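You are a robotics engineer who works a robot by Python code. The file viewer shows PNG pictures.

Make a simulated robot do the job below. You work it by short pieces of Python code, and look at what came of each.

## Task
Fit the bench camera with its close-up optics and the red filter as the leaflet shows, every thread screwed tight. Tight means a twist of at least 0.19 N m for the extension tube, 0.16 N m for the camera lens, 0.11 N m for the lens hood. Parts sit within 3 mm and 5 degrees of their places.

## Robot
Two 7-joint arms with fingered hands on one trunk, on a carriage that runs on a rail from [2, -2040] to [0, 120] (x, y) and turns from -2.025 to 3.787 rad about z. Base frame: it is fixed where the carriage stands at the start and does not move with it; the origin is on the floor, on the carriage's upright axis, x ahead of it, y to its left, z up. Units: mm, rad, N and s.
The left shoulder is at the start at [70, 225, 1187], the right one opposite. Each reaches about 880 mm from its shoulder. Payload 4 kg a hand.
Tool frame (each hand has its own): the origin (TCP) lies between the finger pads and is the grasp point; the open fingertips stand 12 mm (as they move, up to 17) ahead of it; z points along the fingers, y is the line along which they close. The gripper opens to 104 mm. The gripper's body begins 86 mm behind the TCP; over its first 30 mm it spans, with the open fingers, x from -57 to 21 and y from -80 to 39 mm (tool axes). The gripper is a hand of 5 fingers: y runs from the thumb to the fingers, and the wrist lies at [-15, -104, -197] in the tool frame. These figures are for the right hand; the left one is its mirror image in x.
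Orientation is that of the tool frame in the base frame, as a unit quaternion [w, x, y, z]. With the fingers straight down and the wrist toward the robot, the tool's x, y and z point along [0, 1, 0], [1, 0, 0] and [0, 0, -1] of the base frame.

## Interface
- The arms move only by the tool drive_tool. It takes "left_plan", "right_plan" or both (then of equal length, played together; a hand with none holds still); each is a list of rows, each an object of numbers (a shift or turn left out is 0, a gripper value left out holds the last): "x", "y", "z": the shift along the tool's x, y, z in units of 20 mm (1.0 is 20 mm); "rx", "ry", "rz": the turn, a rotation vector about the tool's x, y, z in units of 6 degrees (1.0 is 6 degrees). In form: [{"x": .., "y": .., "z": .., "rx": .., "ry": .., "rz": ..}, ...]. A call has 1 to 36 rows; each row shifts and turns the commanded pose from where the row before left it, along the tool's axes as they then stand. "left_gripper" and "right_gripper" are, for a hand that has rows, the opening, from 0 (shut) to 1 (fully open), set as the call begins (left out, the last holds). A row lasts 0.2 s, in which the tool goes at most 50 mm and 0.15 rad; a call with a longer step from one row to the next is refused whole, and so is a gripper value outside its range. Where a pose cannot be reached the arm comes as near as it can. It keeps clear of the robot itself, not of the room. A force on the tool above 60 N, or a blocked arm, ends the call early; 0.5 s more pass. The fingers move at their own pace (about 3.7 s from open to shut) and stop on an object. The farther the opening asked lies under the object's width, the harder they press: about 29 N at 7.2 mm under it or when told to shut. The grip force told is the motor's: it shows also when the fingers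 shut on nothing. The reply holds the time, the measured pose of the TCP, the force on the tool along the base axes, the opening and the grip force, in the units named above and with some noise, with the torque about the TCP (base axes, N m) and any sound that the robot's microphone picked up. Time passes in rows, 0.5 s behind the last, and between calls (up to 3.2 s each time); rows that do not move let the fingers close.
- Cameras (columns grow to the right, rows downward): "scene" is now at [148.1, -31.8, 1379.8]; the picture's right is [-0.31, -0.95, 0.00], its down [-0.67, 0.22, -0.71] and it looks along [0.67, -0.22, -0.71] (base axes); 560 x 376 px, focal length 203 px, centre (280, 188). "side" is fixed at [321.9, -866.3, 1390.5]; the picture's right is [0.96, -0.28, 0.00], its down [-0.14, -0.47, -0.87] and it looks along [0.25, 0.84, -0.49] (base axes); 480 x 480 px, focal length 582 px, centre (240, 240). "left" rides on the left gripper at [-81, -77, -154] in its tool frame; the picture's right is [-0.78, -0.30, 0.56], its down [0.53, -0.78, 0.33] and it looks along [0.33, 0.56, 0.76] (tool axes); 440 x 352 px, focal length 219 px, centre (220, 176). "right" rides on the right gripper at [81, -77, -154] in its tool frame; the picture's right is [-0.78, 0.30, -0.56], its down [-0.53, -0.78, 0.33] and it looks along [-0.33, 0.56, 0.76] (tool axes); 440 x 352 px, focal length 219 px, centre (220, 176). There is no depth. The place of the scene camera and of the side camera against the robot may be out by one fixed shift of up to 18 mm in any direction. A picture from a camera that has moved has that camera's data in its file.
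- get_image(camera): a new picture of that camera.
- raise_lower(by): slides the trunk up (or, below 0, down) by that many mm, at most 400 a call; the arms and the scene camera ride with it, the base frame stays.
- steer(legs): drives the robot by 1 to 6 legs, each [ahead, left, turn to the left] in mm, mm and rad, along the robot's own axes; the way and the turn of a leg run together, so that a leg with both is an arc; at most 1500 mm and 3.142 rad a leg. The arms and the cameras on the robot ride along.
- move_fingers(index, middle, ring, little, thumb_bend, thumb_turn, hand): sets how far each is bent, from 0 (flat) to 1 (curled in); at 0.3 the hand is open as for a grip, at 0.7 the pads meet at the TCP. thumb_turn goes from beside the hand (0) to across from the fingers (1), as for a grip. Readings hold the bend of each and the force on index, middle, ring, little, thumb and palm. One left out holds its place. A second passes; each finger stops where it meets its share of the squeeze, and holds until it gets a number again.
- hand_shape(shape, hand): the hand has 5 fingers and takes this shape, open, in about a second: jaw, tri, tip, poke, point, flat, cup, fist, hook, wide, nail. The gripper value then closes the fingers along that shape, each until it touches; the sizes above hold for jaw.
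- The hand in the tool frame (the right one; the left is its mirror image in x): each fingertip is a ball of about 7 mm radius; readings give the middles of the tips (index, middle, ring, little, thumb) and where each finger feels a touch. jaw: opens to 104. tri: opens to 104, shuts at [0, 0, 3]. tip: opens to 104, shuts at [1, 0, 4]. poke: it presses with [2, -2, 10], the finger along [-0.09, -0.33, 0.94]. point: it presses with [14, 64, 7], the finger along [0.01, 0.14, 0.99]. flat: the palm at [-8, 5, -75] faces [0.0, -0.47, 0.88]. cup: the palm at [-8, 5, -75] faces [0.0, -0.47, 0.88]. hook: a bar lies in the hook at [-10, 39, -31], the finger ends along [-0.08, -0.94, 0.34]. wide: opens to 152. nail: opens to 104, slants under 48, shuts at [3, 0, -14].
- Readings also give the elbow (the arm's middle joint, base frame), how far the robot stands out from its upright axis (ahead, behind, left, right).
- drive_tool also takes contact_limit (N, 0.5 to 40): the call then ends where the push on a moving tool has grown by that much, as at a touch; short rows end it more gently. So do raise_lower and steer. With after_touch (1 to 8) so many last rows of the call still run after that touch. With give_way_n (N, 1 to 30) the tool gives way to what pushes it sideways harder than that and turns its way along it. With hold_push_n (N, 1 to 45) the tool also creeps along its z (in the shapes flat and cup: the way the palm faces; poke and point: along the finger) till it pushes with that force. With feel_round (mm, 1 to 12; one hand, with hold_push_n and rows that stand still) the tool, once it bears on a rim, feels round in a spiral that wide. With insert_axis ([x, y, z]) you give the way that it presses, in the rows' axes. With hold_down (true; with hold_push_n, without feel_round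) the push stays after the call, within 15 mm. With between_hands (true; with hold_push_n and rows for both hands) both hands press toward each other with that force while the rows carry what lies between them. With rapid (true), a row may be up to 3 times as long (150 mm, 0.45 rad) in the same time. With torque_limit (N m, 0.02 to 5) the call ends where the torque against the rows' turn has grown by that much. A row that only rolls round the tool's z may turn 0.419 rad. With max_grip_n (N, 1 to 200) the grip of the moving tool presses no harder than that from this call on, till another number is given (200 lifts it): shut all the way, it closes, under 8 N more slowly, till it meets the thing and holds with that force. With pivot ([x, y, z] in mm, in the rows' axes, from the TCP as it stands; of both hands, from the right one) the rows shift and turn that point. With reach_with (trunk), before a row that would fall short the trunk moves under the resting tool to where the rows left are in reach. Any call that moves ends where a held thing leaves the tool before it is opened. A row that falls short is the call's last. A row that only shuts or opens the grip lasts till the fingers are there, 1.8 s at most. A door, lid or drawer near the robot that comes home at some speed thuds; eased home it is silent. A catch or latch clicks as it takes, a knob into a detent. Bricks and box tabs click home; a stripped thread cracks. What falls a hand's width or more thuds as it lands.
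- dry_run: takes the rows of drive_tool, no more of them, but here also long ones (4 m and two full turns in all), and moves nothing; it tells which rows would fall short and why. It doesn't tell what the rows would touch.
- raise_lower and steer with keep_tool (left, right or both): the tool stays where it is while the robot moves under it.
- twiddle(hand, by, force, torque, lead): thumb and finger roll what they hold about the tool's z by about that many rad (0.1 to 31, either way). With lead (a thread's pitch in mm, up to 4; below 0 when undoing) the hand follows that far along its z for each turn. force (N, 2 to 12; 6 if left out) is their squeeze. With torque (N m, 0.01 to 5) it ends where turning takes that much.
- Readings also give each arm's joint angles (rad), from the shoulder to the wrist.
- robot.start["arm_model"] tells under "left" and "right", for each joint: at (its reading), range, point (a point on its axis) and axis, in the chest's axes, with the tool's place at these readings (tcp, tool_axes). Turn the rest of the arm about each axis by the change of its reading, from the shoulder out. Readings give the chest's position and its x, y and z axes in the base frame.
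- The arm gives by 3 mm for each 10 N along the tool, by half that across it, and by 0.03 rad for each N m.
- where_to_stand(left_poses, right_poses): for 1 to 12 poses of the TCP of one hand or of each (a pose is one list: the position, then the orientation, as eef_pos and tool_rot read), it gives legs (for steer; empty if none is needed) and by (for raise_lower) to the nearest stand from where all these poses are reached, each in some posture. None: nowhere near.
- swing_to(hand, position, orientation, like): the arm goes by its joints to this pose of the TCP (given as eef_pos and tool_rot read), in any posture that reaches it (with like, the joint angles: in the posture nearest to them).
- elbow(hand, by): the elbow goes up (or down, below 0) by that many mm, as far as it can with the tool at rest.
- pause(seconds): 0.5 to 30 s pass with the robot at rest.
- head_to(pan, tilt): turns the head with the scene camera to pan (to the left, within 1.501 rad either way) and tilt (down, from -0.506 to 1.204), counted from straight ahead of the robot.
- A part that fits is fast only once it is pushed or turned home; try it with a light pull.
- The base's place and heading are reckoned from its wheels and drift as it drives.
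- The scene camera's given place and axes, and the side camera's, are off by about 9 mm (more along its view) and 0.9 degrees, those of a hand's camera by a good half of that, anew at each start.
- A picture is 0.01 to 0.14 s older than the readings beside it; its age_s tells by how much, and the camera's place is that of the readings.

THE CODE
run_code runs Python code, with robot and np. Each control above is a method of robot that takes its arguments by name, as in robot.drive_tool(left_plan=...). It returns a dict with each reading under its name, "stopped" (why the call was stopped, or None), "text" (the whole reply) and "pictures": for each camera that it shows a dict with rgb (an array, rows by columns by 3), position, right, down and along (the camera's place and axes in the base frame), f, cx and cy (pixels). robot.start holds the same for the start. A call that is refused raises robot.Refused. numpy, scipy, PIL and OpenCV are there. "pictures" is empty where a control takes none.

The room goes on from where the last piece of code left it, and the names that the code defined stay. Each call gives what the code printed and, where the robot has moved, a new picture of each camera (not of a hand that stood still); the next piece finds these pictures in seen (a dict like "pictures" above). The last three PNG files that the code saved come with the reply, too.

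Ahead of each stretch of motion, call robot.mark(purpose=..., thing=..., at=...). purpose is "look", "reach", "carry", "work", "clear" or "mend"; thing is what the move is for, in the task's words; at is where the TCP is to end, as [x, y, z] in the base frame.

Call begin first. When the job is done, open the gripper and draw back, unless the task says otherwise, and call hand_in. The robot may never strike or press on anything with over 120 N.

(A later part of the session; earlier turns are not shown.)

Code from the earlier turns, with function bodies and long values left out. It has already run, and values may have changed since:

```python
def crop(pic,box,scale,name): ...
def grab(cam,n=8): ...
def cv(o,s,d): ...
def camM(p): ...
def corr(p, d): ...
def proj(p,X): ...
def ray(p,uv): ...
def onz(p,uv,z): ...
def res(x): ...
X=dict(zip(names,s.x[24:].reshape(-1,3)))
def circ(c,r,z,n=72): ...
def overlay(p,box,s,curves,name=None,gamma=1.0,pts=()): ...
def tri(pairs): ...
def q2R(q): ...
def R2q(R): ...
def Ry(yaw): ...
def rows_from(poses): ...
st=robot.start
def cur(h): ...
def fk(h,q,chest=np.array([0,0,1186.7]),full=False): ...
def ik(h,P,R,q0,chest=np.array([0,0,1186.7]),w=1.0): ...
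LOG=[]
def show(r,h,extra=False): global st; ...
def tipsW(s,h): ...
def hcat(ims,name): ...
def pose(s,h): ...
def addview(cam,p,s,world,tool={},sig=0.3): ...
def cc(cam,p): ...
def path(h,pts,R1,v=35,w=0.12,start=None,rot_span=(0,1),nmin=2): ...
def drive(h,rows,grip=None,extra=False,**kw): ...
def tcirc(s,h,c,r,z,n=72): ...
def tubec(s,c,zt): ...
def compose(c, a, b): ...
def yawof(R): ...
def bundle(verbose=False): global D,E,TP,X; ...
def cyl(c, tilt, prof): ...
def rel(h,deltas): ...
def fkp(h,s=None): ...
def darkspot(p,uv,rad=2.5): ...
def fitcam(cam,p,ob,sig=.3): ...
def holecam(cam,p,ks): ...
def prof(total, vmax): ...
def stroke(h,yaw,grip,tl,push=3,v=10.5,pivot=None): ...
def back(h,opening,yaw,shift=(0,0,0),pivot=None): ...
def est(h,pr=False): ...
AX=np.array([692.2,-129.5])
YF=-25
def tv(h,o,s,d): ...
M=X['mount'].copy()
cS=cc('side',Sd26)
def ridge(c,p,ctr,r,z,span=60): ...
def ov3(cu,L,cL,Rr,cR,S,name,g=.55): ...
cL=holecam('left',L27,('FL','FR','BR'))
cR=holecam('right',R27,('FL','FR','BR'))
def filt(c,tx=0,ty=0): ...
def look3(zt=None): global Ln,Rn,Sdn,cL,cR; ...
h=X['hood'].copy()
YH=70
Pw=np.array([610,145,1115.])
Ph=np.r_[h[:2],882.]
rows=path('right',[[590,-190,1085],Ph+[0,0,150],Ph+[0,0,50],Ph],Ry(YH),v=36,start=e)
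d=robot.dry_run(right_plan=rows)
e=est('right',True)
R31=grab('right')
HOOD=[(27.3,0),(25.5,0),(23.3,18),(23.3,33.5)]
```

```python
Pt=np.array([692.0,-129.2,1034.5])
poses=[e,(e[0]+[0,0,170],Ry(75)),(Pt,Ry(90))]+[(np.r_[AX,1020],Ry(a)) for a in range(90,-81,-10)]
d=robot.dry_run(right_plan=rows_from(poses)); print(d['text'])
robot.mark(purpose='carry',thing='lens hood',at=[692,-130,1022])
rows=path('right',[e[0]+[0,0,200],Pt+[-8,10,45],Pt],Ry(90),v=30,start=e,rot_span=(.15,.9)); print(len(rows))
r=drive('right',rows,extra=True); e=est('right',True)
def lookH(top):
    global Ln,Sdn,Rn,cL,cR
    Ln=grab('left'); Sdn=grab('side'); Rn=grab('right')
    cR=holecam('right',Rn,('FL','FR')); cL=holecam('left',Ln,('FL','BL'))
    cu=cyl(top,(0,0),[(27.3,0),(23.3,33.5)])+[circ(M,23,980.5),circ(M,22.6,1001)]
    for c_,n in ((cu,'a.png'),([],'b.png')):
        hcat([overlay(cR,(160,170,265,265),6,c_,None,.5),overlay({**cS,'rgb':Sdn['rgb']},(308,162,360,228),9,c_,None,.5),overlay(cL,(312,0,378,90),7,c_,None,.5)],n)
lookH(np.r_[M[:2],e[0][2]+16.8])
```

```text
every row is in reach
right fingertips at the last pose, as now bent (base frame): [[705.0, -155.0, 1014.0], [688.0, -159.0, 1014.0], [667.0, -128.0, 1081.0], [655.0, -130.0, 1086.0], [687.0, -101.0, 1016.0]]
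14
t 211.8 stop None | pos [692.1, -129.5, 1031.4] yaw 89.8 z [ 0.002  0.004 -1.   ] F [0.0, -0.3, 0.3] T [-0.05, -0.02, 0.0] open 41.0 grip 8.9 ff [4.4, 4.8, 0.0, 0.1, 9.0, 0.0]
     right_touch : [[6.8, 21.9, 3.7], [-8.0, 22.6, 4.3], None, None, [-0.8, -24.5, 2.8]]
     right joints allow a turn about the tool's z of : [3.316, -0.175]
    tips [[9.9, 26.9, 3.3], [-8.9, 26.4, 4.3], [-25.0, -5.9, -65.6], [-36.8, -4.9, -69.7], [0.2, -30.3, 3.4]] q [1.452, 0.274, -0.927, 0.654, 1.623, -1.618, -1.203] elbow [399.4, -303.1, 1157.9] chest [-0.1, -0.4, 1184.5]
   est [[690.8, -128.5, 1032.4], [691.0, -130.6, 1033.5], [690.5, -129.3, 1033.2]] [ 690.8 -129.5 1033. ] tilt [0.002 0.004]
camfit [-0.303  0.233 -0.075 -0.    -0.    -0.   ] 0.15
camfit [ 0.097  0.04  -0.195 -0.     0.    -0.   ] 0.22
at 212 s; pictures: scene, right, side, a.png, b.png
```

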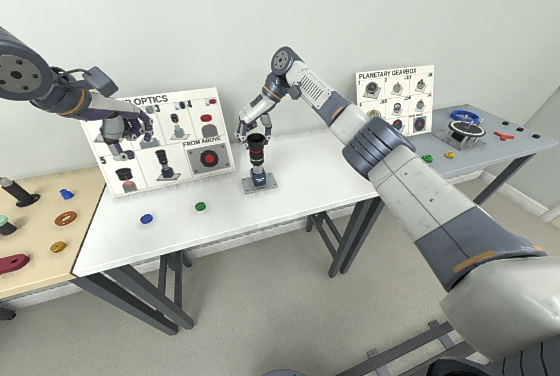

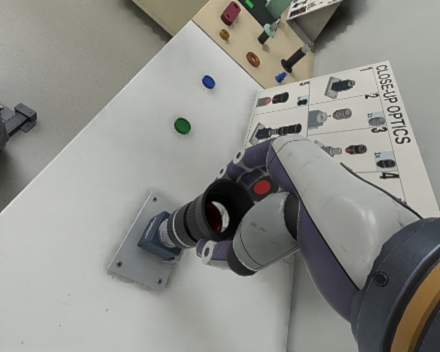

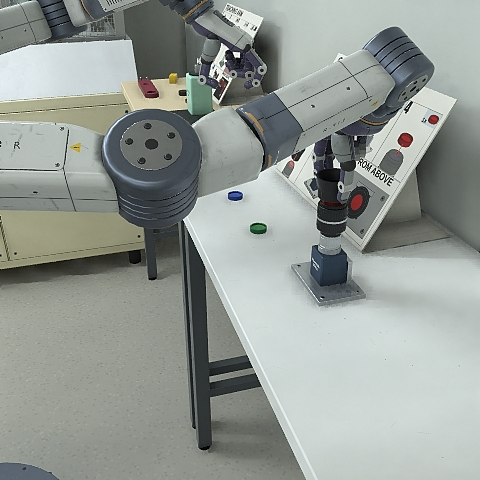

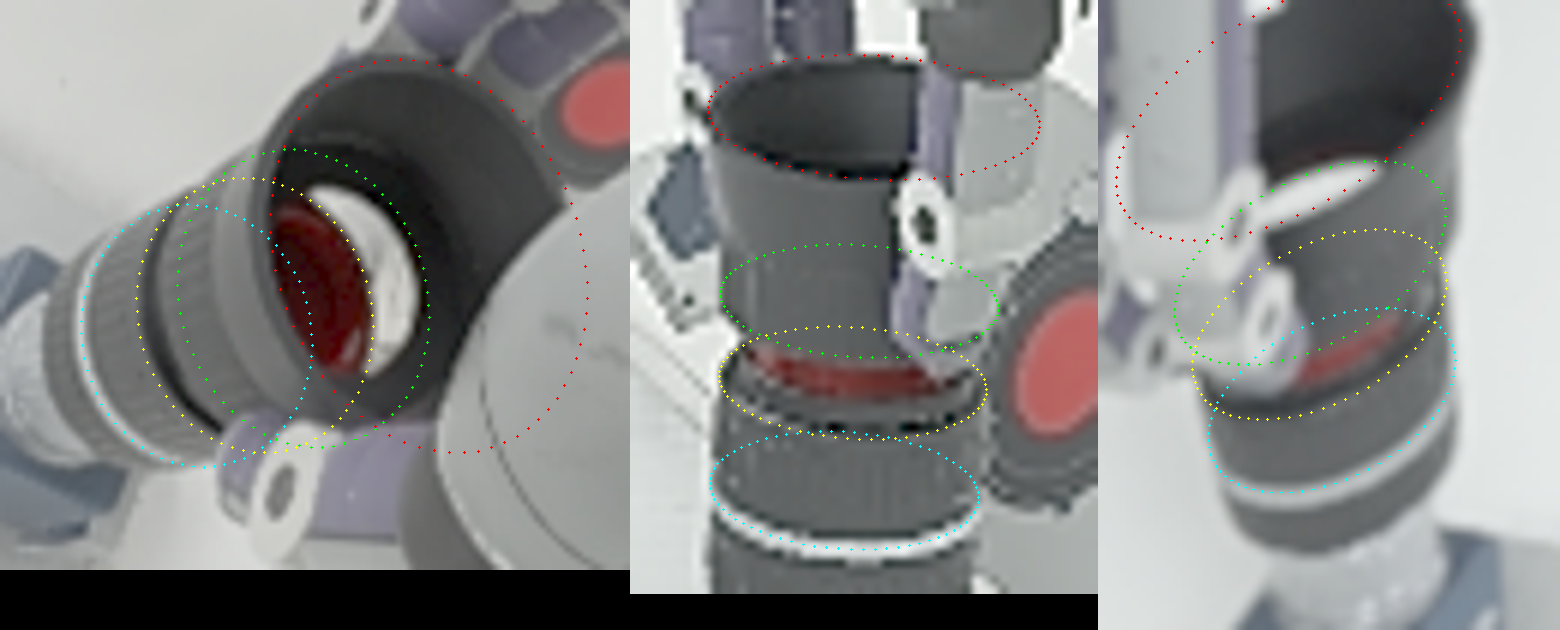

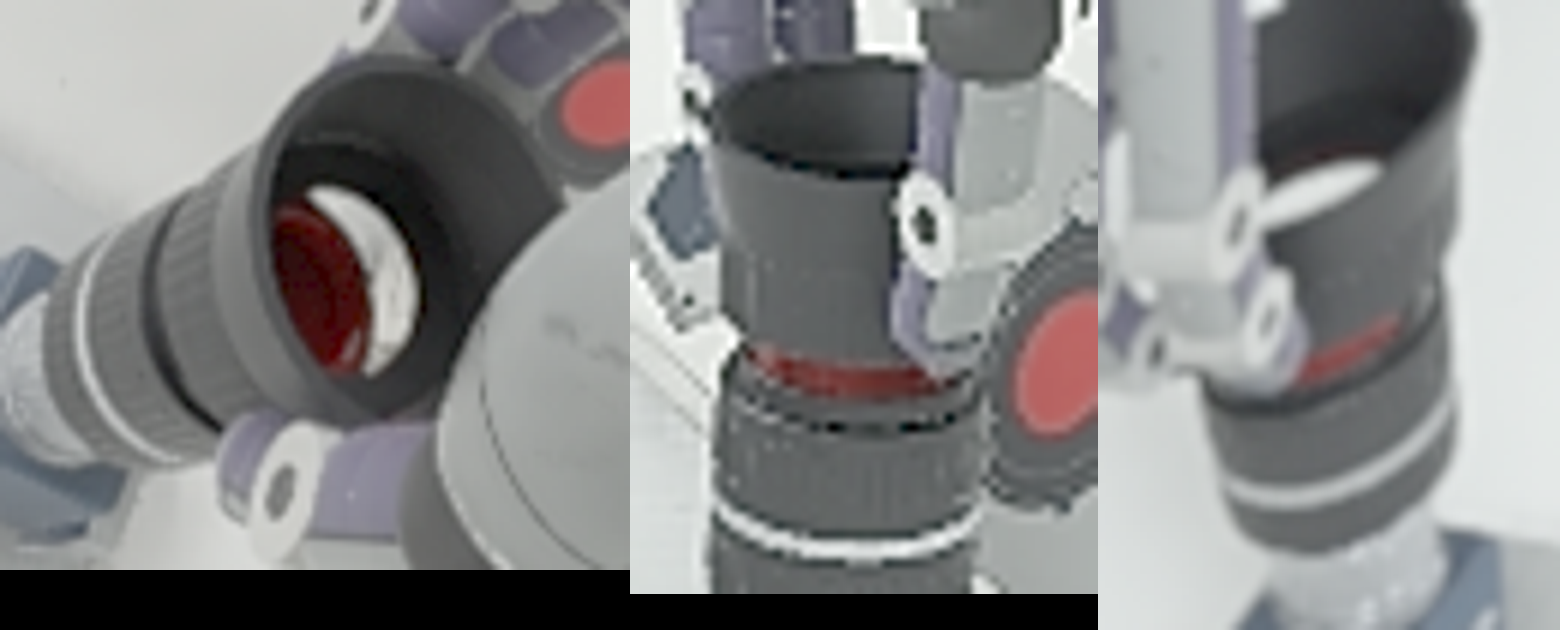

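```python
rows=rel('right',[(.5,.65,-2),(.5,.65,-3),(0,0,-2.5)]+[(0,0,-1)]*11)
r=drive('right',rows,contact_limit=3); e=est('right',True)
lookH(np.r_[M[:2],e[0][2]+16.8])
```

```text
t 214.6 stop stopped in row 12 (right hand): the force on the tool changed by as much as was asked; the commanded pose now lies on the row's line, as far along as the tool got | pos [692.0, -127.5, 1020.2] yaw 89.7 z [ 0.002  0.004 -1.   ] F [0.7, -0.1, 1.0] T [-0.04, 0.0, 0.04] open 41.0 grip 8.8 ff [4.4, 4.6, 0.1, 0.0, 8.4, 0.1]
     right_touch : [[7.3, 22.6, 4.3], [-7.4, 22.4, 3.6], None, None, [-0.3, -25.9, 3.0]]
     right joints allow a turn about the tool's z of : [3.316, -0.175]
     stopped in row 12 (right hand) : the force on the tool changed by as much as was asked; the commanded pose now lies on the row's line, as far along as the tool got
   est [[690.7, -126.5, 1021.2], [691.4, -128.2, 1021.4], [692.7, -128.7, 1021.7]] [ 691.6 -127.8 1021.4] tilt [0.002 0.004]
camfit [-1.487 -0.185 -0.261  0.    -0.001  0.   ] 1.15
camfit [ 0.011 -0.032 -0.155 -0.     0.    -0.   ] 0.26
at 215 s; pictures: scene, right, side, a.png, b.png
```

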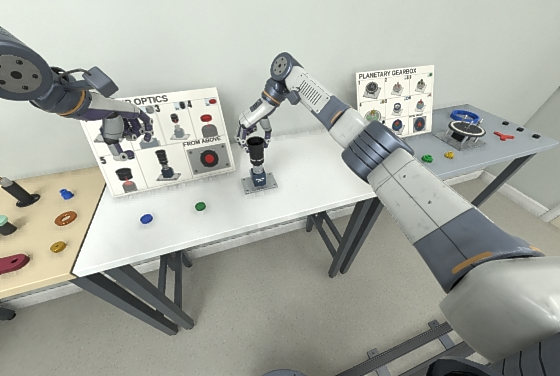

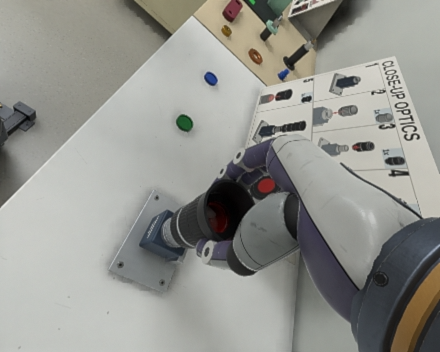

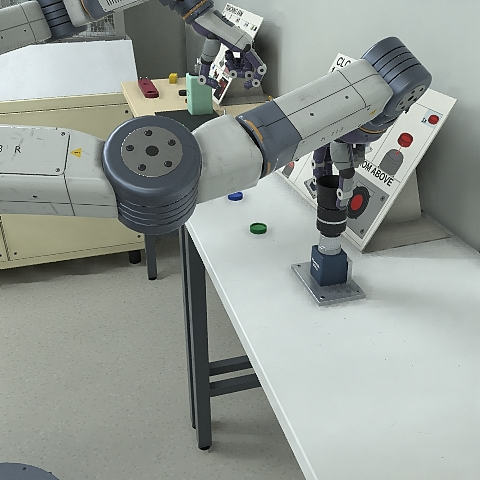

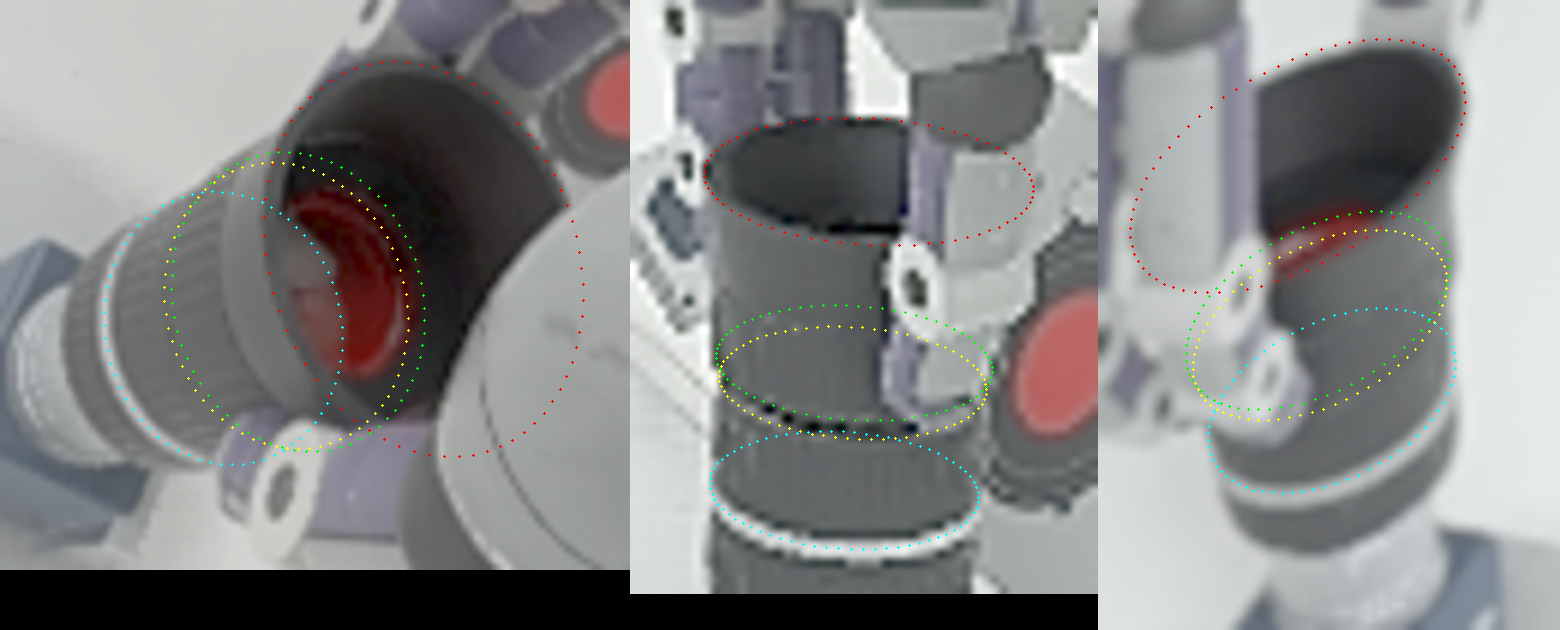

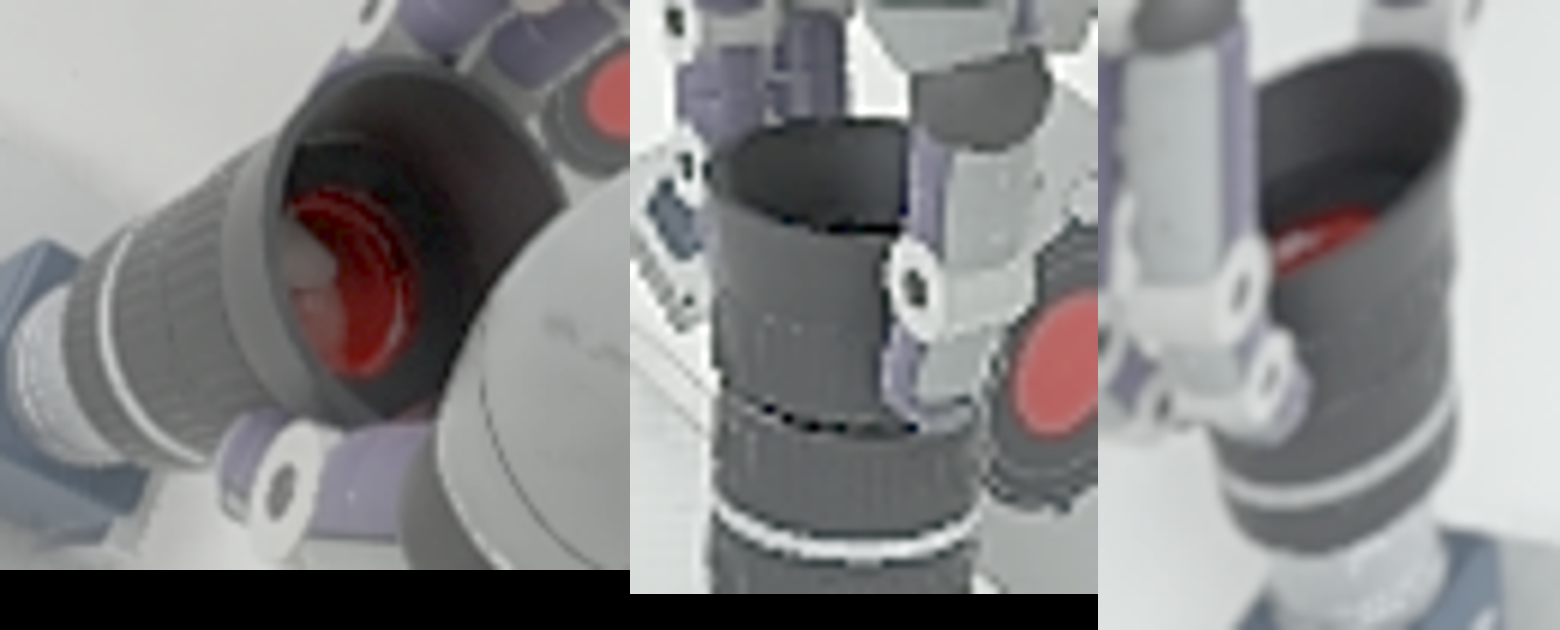

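```python
robot.mark(purpose='work',thing='lens hood',at=[692,-130,1020])
PIV=[-.5,-1.0,0]
r=drive('right',prof(160,10.5),hold_push_n=3,torque_limit=0.11,pivot=PIV,extra=True); e=est('right',True)
if not r['stopped']:
    r=drive('right',rel('right',[(0,0,1.5)]*3)+[{},{}]); e=est('right',True)
Sd32=grab('side');L32=grab('left')
hcat([overlay(p,(308,162,360,228),10,[],None,.5) for p in (Sdn,Sd32)]+[overlay(L32,(312,0,378,90),7,[],None,.5)],'b.png')
```

```text
t 218.7 stop None | pos [693.0, -129.6, 1019.2] yaw -70.0 z [ 0.003  0.005 -1.   ] F [0.3, 0.9, 2.9] T [-0.02, 0.01, 0.06] open 41.0 grip 8.4 ff [4.3, 4.3, 0.0, 0.1, 9.2, 0.0]
     right_touch : [[6.5, 22.0, 4.0], [-7.3, 21.6, 4.3], None, None, [1.3, -25.0, 3.0]]
     right joints allow a turn about the tool's z of : [0.524, -2.967]
    tips [[9.9, 26.9, 3.3], [-8.9, 26.4, 4.3], [-25.0, -5.9, -65.6], [-36.8, -4.9, -69.7], [0.2, -30.3, 3.4]] q [1.41, 0.098, -1.1, 0.958, 0.51, -2.03, 1.749] elbow [406.4, -239.9, 1139.2] chest [-0.5, -0.3, 1184.5]
   est [[691.7, -128.6, 1020.2], [692.7, -129.8, 1019.3], [692.7, -129.5, 1019.2]] [ 692.4 -129.3 1019.6] tilt [0.002 0.005]
t 219.7 stop None | pos [694.1, -128.9, 1021.1] yaw -69.9 z [ 0.001  0.006 -1.   ] F [0.3, 1.0, -2.7] T [-0.01, 0.0, 0.04] open 41.1 grip 8.8 ff [4.4, 3.9, 0.1, 0.0, 8.5, 0.1]
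     left_mean force : [-0.11, 0.01, -0.25]
     right_mean force : [0.18, 0.67, -2.71]
     right_touch : [[7.2, 21.8, 4.7], [-8.1, 21.7, 4.5], None, None, [0.8, -25.2, 2.5]]
     right joints allow a turn about the tool's z of : [0.524, -2.967]
   est [[692.8, -127.9, 1022.1], [692.4, -130.1, 1021.9], [692.6, -129.9, 1021.6]] [ 692.6 -129.3 1021.9] tilt [0.001 0.006]
at 220 s; pictures: scene, right, side, b.png
```

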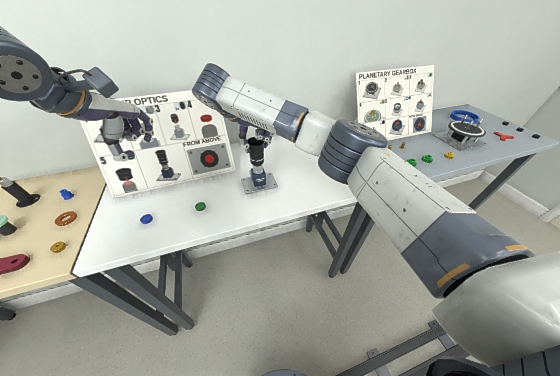

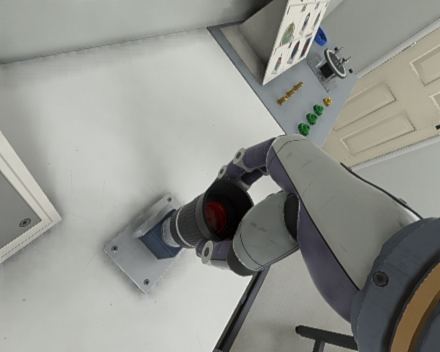

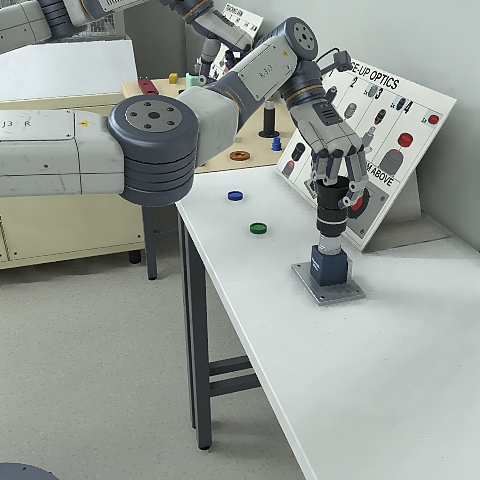

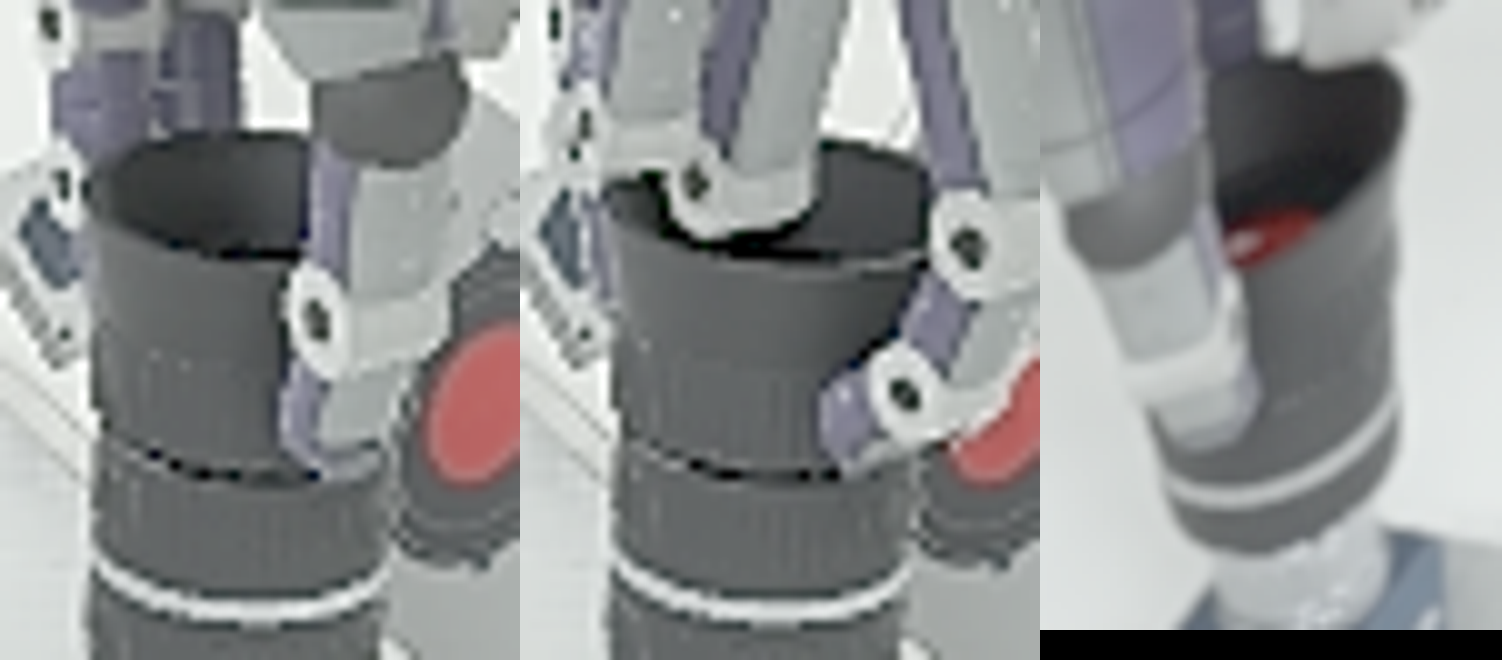

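```python
nh=1; PIV=[.2,-.2,0]
for i in range(4):
    r=back('right',55,90,(0,0,-2.2) if i==0 else (0,0,-.4),PIV)
    r=stroke('right',-65,6,.09,push=0,pivot=PIV); nh+=1
    if r['stopped'] or np.linalg.norm(r['right_contact_force'])>6 or r['right_torque'][2]>.10: break
Sd33=grab('side');L33=grab('left'); print(nh)
hcat([overlay(p,(308,162,360,228),10,[],None,.5) for p in (Sd32,Sd33)]+[overlay(L33,(312,0,378,90),7,[],None,.5)],'b.png')
```

```text
t 223.1 stop None | pos [694.3, -129.3, 1019.4] yaw 89.7 z [ 0.     0.004 -1.   ] F [-1.0, -0.8, 0.3] T [0.0, -0.01, -0.01] open 54.8 grip 0.1 ff [0.0, 0.0, 0.0, 0.0, 0.0, 0.1]
     right joints allow a turn about the tool's z of : [3.316, -0.175]
   fk [ 693.2 -130.7 1019. ]
t 227.8 stop None | pos [694.5, -130.9, 1019.0] yaw -64.8 z [ 0.005  0.005 -1.   ] F [0.1, 1.0, -0.3] T [0.04, 0.03, 0.02] open 42.5 grip 6.2 ff [2.9, 3.2, 0.0, 0.1, 6.3, 0.0]
     right_touch : [[7.4, 22.5, 4.5], [-7.6, 22.5, 4.6], None, None, [1.5, -25.6, 3.7]]
     right joints allow a turn about the tool's z of : [0.524, -2.793]
   fk [ 692.7 -130.8 1019.1]
t 231.1 stop None | pos [693.6, -129.0, 1020.2] yaw 90.1 z [ 0.002  0.002 -1.   ] F [-0.3, -0.3, -0.5] T [0.0, 0.0, 0.02] open 54.2 grip 0.1 ff [0.1, 0.0, 0.0, 0.0, 0.0, 0.1]
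     right joints allow a turn about the tool's z of : [3.316, -0.175]
   fk [ 693.5 -130.5 1019.7]
t 235.7 stop None | pos [693.3, -129.7, 1019.4] yaw -65.4 z [ 0.003  0.007 -1.   ] F [-0.6, 2.0, -0.3] T [0.01, 0.06, 0.04] open 42.5 grip 5.9 ff [2.3, 2.0, 0.0, 0.0, 6.3, 0.0]
     right_touch : [[8.1, 21.6, 3.7], [-6.7, 21.9, 4.0], None, None, [-0.3, -24.9, 3.1]]
     right joints allow a turn about the tool's z of : [0.524, -2.793]
   fk [ 692.4 -131.3 1019.5]
t 239.1 stop None | pos [693.1, -129.8, 1021.3] yaw 90.3 z [ 0.002  0.004 -1.   ] F [0.4, 0.2, 0.4] T [0.0, -0.03, -0.01] open 54.9 grip 0.0 ff [0.0, 0.0, 0.0, 0.1, 0.1, 0.0]
     right joints allow a turn about the tool's z of : [3.316, -0.175]
   fk [ 693.  -130.8 1019.3]
t 243.7 stop None | pos [692.6, -130.5, 1018.8] yaw -65.4 z [ 0.002  0.002 -1.   ] F [0.5, 0.5, -0.3] T [-0.01, -0.02, 0.02] open 41.1 grip 5.9 ff [2.8, 2.8, 0.1, 0.0, 6.2, 0.1]
     right_touch : [[7.1, 22.6, 3.5], [-6.6, 22.2, 3.8], None, None, [-0.1, -25.1, 3.8]]
     right joints allow a turn about the tool's z of : [0.524, -2.793]
   fk [ 692.8 -130.8 1019.5]
t 247.0 stop None | pos [693.5, -130.5, 1018.9] yaw 90.0 z [ 0.004  0.006 -1.   ] F [-0.9, 1.3, 0.5] T [0.02, 0.03, 0.0] open 56.3 grip 0.1 ff [0.0, 0.1, 0.0, 0.0, 0.1, 0.0]
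     right joints allow a turn about the tool's z of : [3.316, -0.175]
   fk [ 693.7 -130.9 1018. ]
t 251.7 stop None | pos [692.9, -131.0, 1019.0] yaw -64.8 z [ 0.004  0.009 -1.   ] F [-1.6, 3.1, 0.2] T [0.02, 0.01, 0.03] open 43.7 grip 5.3 ff [2.0, 1.6, 0.1, 0.1, 6.0, 0.0]
     right_touch : [[7.3, 21.6, 4.1], [-6.5, 22.4, 4.0], None, None, [-0.1, -26.6, 3.4]]
     right joints allow a turn about the tool's z of : [0.524, -2.793]
   fk [ 692.8 -131.1 1018.1]
5
at 252 s; pictures: scene, right, side, b.png
```

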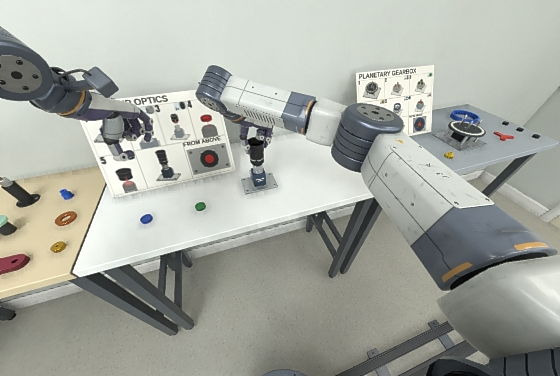

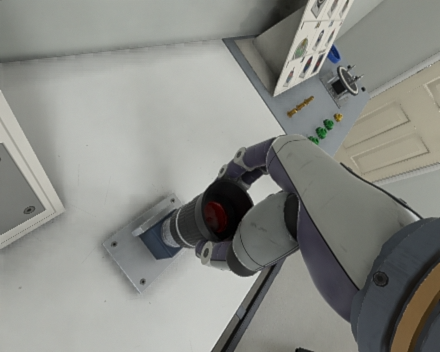

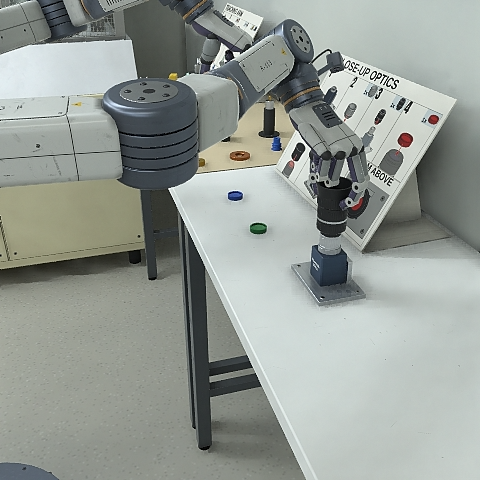

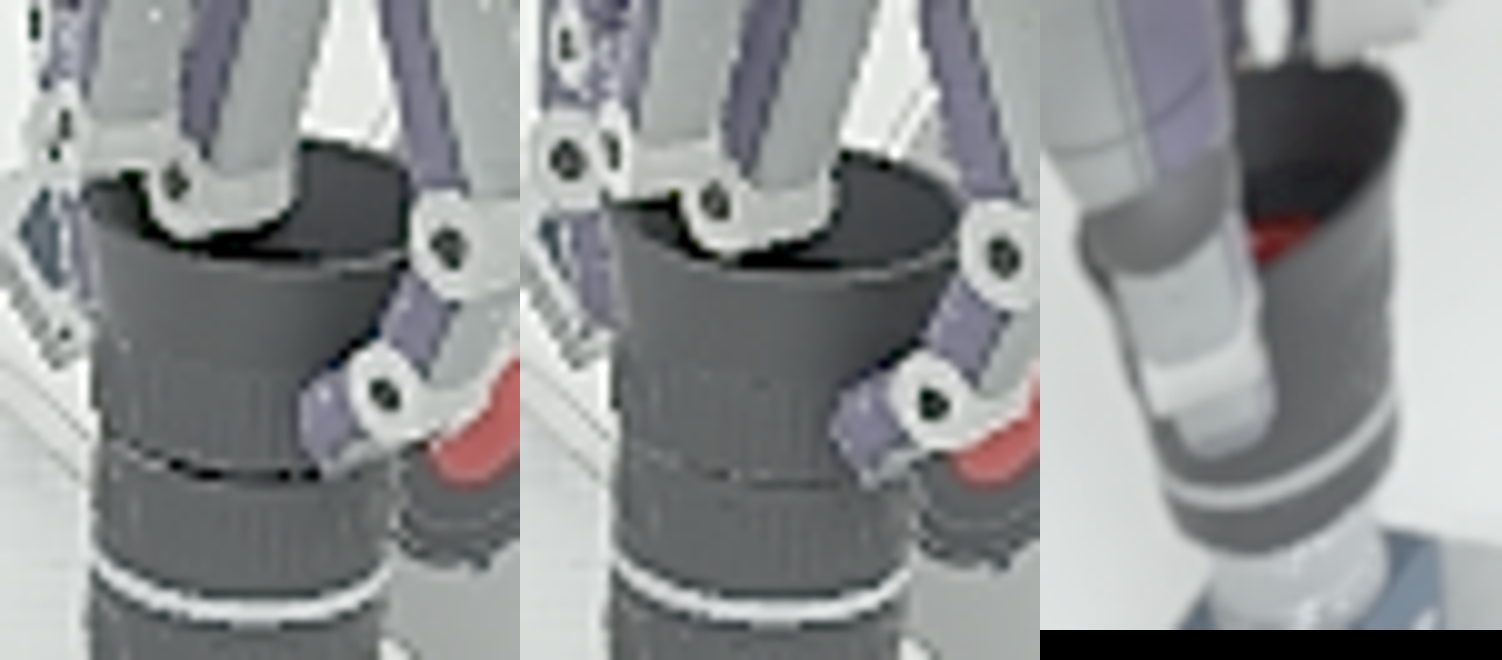

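```python
for i in range(4):
    r=back('right',55,90,(-.4,1.0,0) if i==0 else (0,0,0),PIV)
    r=stroke('right',-58,6,.09,push=0,pivot=PIV,v=9); nh+=1
    if r['stopped'] or np.linalg.norm(r['right_contact_force'])>6 or r['right_torque'][2]>.10: break
Sd34=grab('side');L34=grab('left'); print(nh, st['right_joint angles'])
hcat([overlay(p,(308,162,360,228),10,[],None,.5) for p in (Sd33,Sd34)]+[overlay(L34,(312,0,378,90),7,[],None,.5)],'b.png')
```

```text
t 254.9 stop None | pos [693.5, -128.3, 1017.7] yaw 90.0 z [ 0.002  0.008 -1.   ] F [0.7, -0.2, 0.6] T [-0.04, -0.02, -0.03] open 54.3 grip 0.0 ff [0.0, 0.0, 0.0, 0.0, 0.0, 0.0]
     right joints allow a turn about the tool's z of : [3.316, -0.175]
   fk [ 692.7 -130.  1019.7]
t 259.9 stop None | pos [693.2, -129.9, 1019.0] yaw -57.8 z [ 0.002  0.001 -1.   ] F [0.9, 0.4, -0.4] T [0.0, -0.01, 0.03] open 41.2 grip 5.6 ff [3.2, 3.2, 0.0, 0.0, 6.0, 0.0]
     right_touch : [[7.4, 22.6, 4.0], [-7.6, 21.7, 4.4], None, None, [1.5, -24.0, 3.1]]
     right joints allow a turn about the tool's z of : [0.698, -2.793]
   fk [ 692.4 -130.  1019. ]
t 263.0 stop None | pos [693.1, -128.9, 1019.7] yaw 90.1 z [ 0.002  0.006 -1.   ] F [0.0, 0.4, 0.4] T [0.0, 0.01, 0.0] open 55.2 grip 0.0 ff [0.0, 0.1, 0.0, 0.0, 0.0, 0.1]
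     right joints allow a turn about the tool's z of : [3.316, -0.175]
   fk [ 691.8 -129.3 1017.5]
t 268.0 stop None | pos [693.9, -130.2, 1018.0] yaw -58.1 z [ 0.009  0.005 -1.   ] F [-0.3, 0.1, -0.6] T [-0.01, -0.05, -0.01] open 42.2 grip 6.4 ff [2.9, 2.8, 0.1, 0.0, 5.6, 0.0]
     right_touch : [[6.7, 22.2, 4.7], [-6.9, 21.8, 4.3], None, None, [-0.4, -25.1, 2.4]]
     right joints allow a turn about the tool's z of : [0.698, -2.793]
   fk [ 693.2 -128.4 1018.3]
t 271.5 stop None | pos [693.5, -129.8, 1019.0] yaw 89.9 z [ 0.002  0.008 -1.   ] F [0.6, 0.9, -0.2] T [0.03, -0.02, -0.01] open 55.4 grip 0.1 ff [0.0, 0.0, 0.0, 0.0, 0.0, 0.0]
     right joints allow a turn about the tool's z of : [3.316, -0.175]
   fk [ 693.1 -129.5 1019.3]
t 276.4 stop None | pos [693.7, -130.7, 1018.3] yaw -58.1 z [ 0.004  0.007 -1.   ] F [-0.5, -0.3, -0.4] T [-0.02, -0.03, 0.04] open 40.8 grip 6.3 ff [2.9, 3.4, 0.0, 0.1, 6.0, 0.0]
     right_touch : [[8.5, 22.7, 3.8], [-7.0, 23.6, 4.3], None, None, [0.0, -24.6, 2.8]]
     right joints allow a turn about the tool's z of : [0.698, -2.793]
   fk [ 692.6 -129.7 1018.2]
t 279.5 stop None | pos [692.3, -130.4, 1018.4] yaw 89.9 z [ 0.     0.008 -1.   ] F [1.1, 0.1, -0.2] T [-0.01, 0.02, 0.0] open 55.9 grip 0.1 ff [0.0, 0.1, 0.1, 0.0, 0.0, 0.0]
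     right joints allow a turn about the tool's z of : [3.316, -0.175]
   fk [ 692.1 -129.7 1018. ]
t 282.2 stop stopped in row 8 (right hand): the torque grew by the amount asked; the commanded pose is now the measured one | pos [693.8, -129.1, 1018.3] yaw 48.4 z [ 0.001  0.004 -1.   ] F [0.2, 0.3, 0.4] T [-0.02, 0.02, -0.02] open 43.2 grip 6.5 ff [3.6, 2.6, 0.1, 0.1, 5.2, 0.0]
     right_touch : [[7.5, 22.8, 4.2], [-6.4, 22.9, 2.8], None, None, [-0.4, -24.2, 3.3]]
     right joints allow a turn about the tool's z of : [2.443, -0.873]
     stopped in row 8 (right hand) : the torque grew by the amount asked; the commanded pose is now the measured one
   fk [ 693.1 -129.1 1018.4]
9 [1.532, 0.565, -1.401, 1.208, 1.634, -1.063, -0.241]
at 282 s; pictures: scene, right, side, b.png
```

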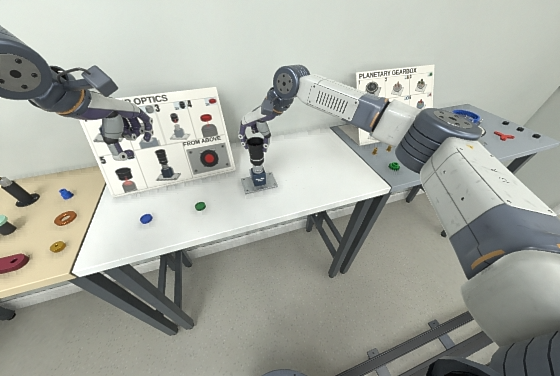

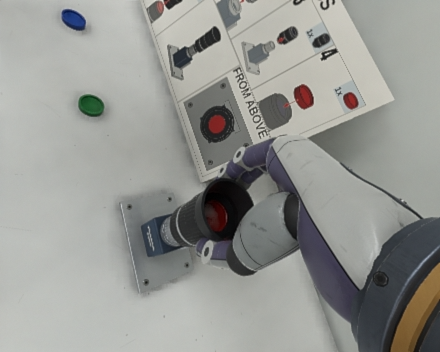

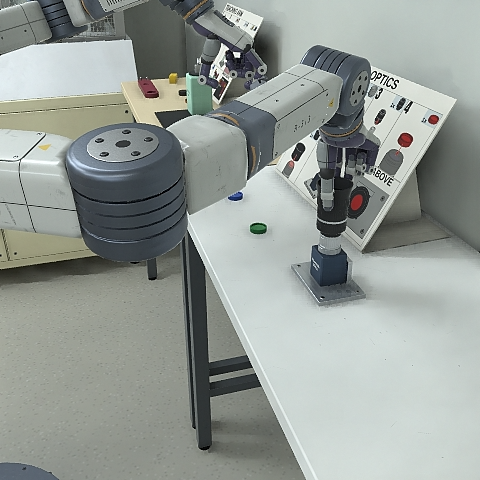

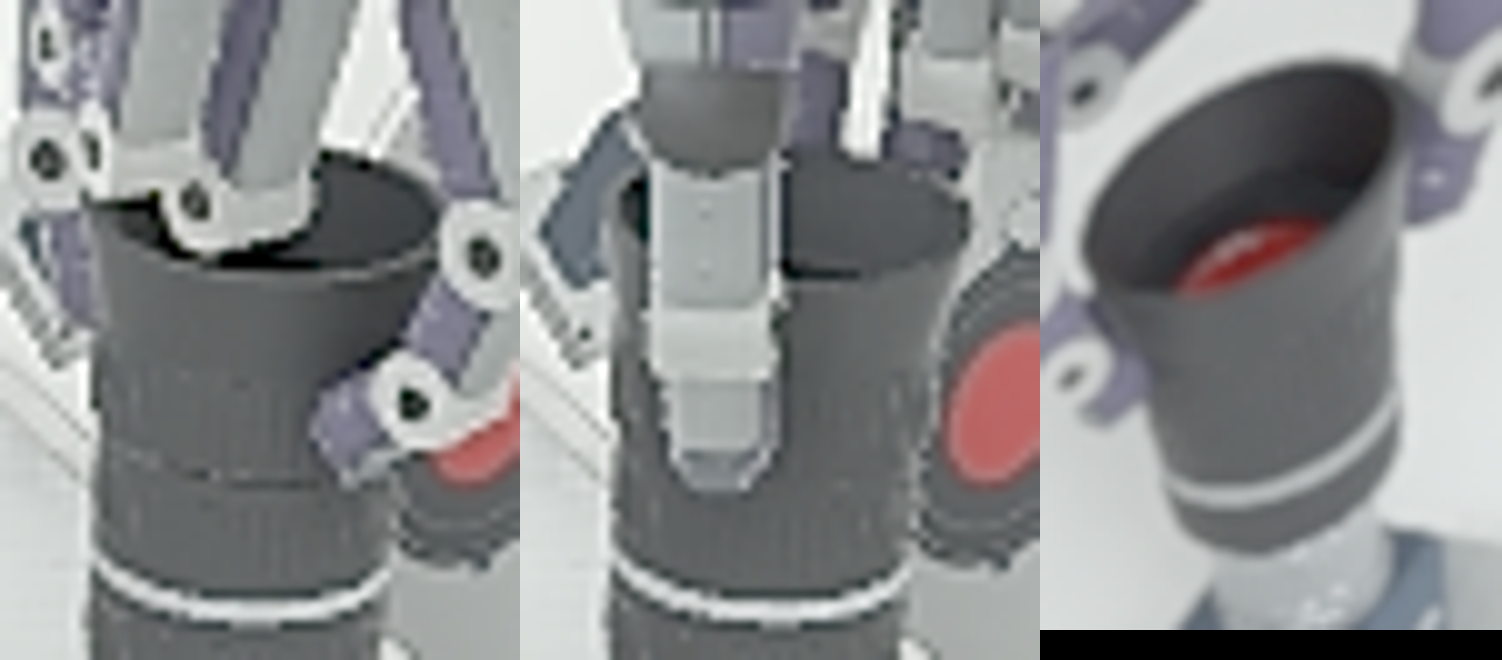

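```python
r=drive('right',[{}]+[{'rz':.2}]*6,grip=0,max_grip_n=12,torque_limit=0.18)
```

```text
t 284.3 stop None | pos [693.8, -129.7, 1017.7] yaw 41.4 z [ 0.002  0.004 -1.   ] F [-0.9, 1.2, 0.6] T [0.01, -0.01, 0.17] open 41.1 grip 12.2 ff [7.6, 5.2, 0.0, 0.1, 11.4, 0.0]
     right_touch : [[6.7, 23.5, 4.8], [-7.8, 23.3, 4.1], None, None, [-0.4, -23.6, 3.4]]
     right joints allow a turn about the tool's z of : [2.443, -1.047]
at 284 s; pictures: scene, right, side
```

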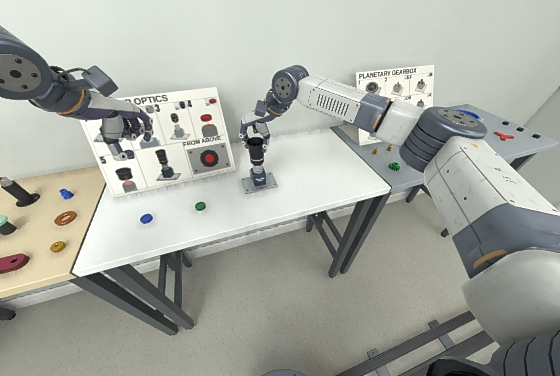

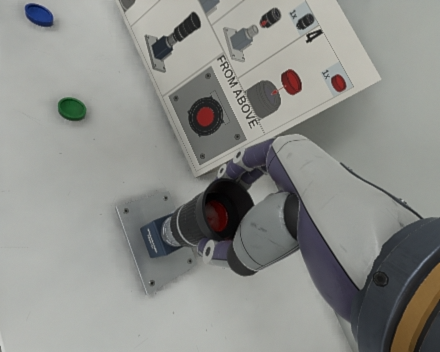

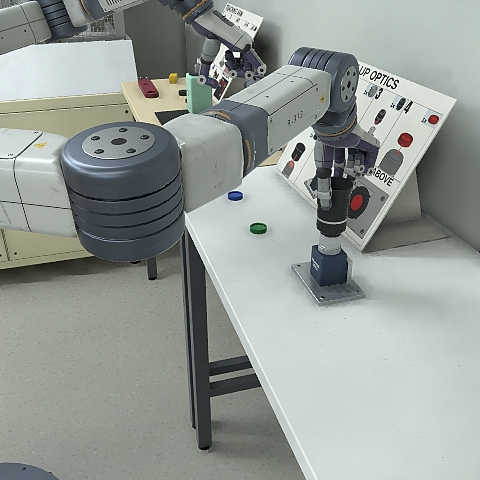

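```python
r=drive('right',[{'rz':.2}],torque_limit=0.12)
```

```text
t 284.8 stop None | pos [693.6, -129.6, 1017.7] yaw 40.3 z [ 0.005  0.006 -1.   ] F [0.3, 1.7, 0.2] T [0.0, -0.04, 0.2] open 41.1 grip 12.1 ff [7.8, 5.7, 0.1, 0.0, 11.3, 0.0]
     right_touch : [[6.4, 24.7, 4.1], [-8.5, 22.8, 3.4], None, None, [-0.1, -23.4, 2.9]]
     right joints allow a turn about the tool's z of : [2.443, -1.047]
at 285 s; pictures: scene, side
```

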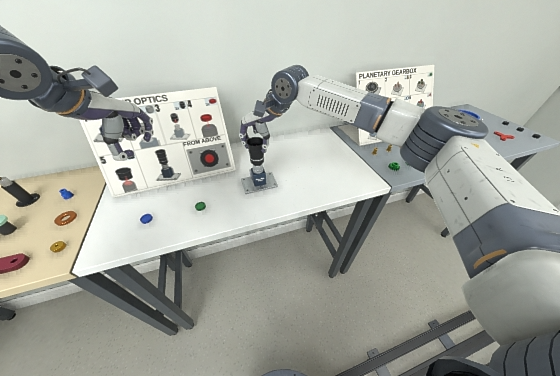

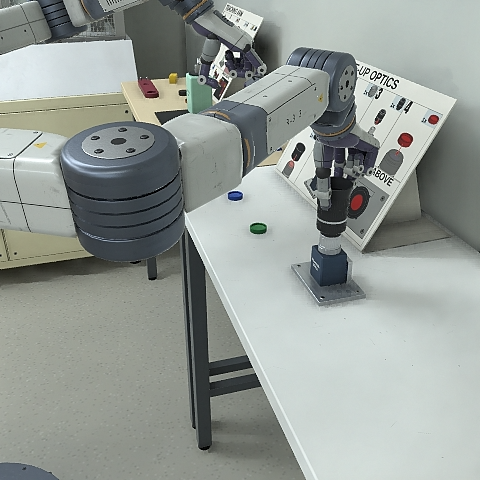

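```python
e=est('right',True); Pw=np.array([600,-290,1135.])
robot.mark(purpose='clear',thing='lens hood',at=Pw.tolist())
rows=rel('right',[(0,0,.05)]*5)+path('right',[e[0]+[0,0,60],e[0]+[-5,-10,110],Pw],Ry(30),v=28,start=e,rot_span=(.35,1))
print(robot.dry_run(right_plan=rows)['text'])
r=drive('right',rows,grip=1.0,extra=True)
Sf=grab('side');Lf=grab('left');Rf=grab('right')
cu=[circ(M,27.3,1035.2),circ(M,23,980.5)]
hcat([overlay({**cS,'rgb':Sf['rgb']},(285,165,375,310),6,cu,None,.6),overlay(cc('left',Lf),(305,0,400,140),6,[],None,.6)],'b.png')
print([k for r in LOG for k in r if 'sound' in k.lower()], [l for r in LOG for l in r['text'].split('\n') if any(w in l for w in('crack','thud','click','sound'))])
print(max(np.linalg.norm(r[h+'_contact_force']) for r in LOG for h in('left','right')))
```

```text
est [[692.3, -128.6, 1018.7], [692.1, -130.6, 1018.9], [692.1, -130.1, 1017.6]] [ 692.2 -129.8 1018.4] tilt [0.004 0.006]
every row is in reach
right fingertips at the last pose, as now bent (base frame): [[620.0, -268.0, 1131.0], [629.0, -283.0, 1131.0], [609.0, -314.0, 1200.0], [614.0, -324.0, 1205.0], [576.0, -305.0, 1132.0]]
t 290.2 stop None | pos [600.7, -287.9, 1135.1] yaw 29.6 z [-0.001  0.003 -1.   ] F [-0.2, -0.2, 0.2] T [0.0, 0.0, 0.0] open 103.6 grip 0.1 ff [0.1, 0.0, 0.1, 0.0, 0.1, 0.0]
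     right joints allow a turn about the tool's z of : [2.793, -1.571]
    tips [[8.8, 58.9, 3.0], [-8.9, 58.8, 3.4], [-25.9, -7.2, -55.1], [-37.0, -8.4, -61.9], [-0.4, -59.4, 2.0]] q [1.749, 1.03, -1.374, 1.602, 1.627, -1.272, 0.086] elbow [258.7, -506.7, 1220.2] chest [0.3, -1.0, 1182.3]
[] []
6.410148204214939
at 290 s; pictures: scene, right, side, b.png
```

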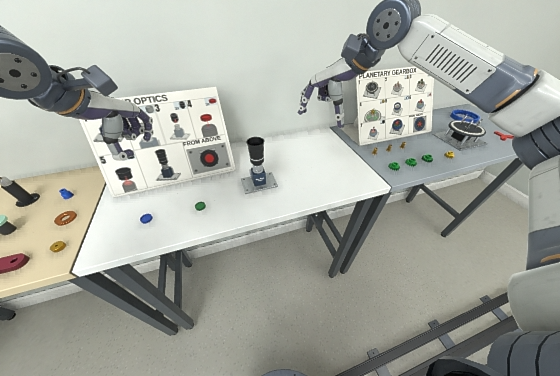

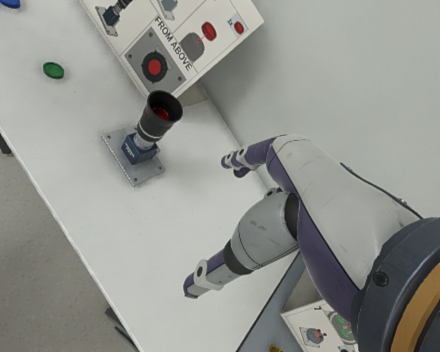

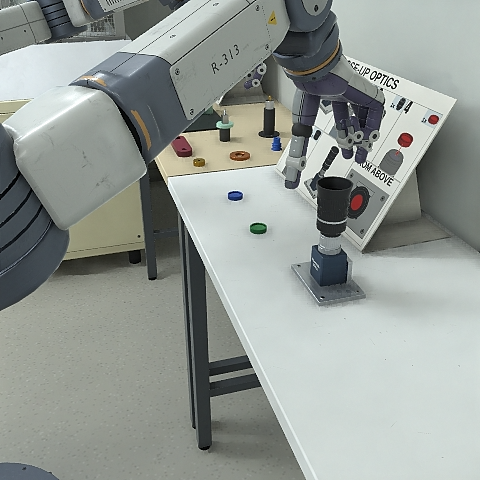

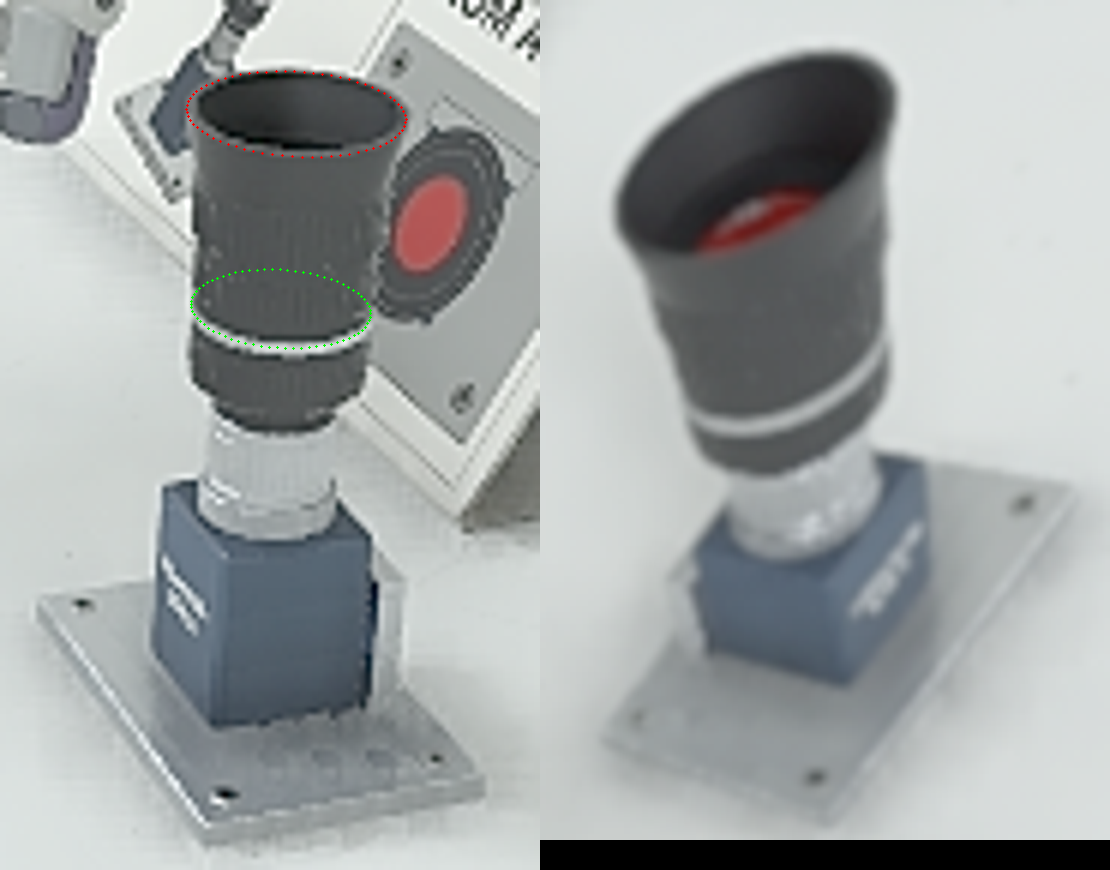

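Request:
hand_in()

```text
Handed in.
```

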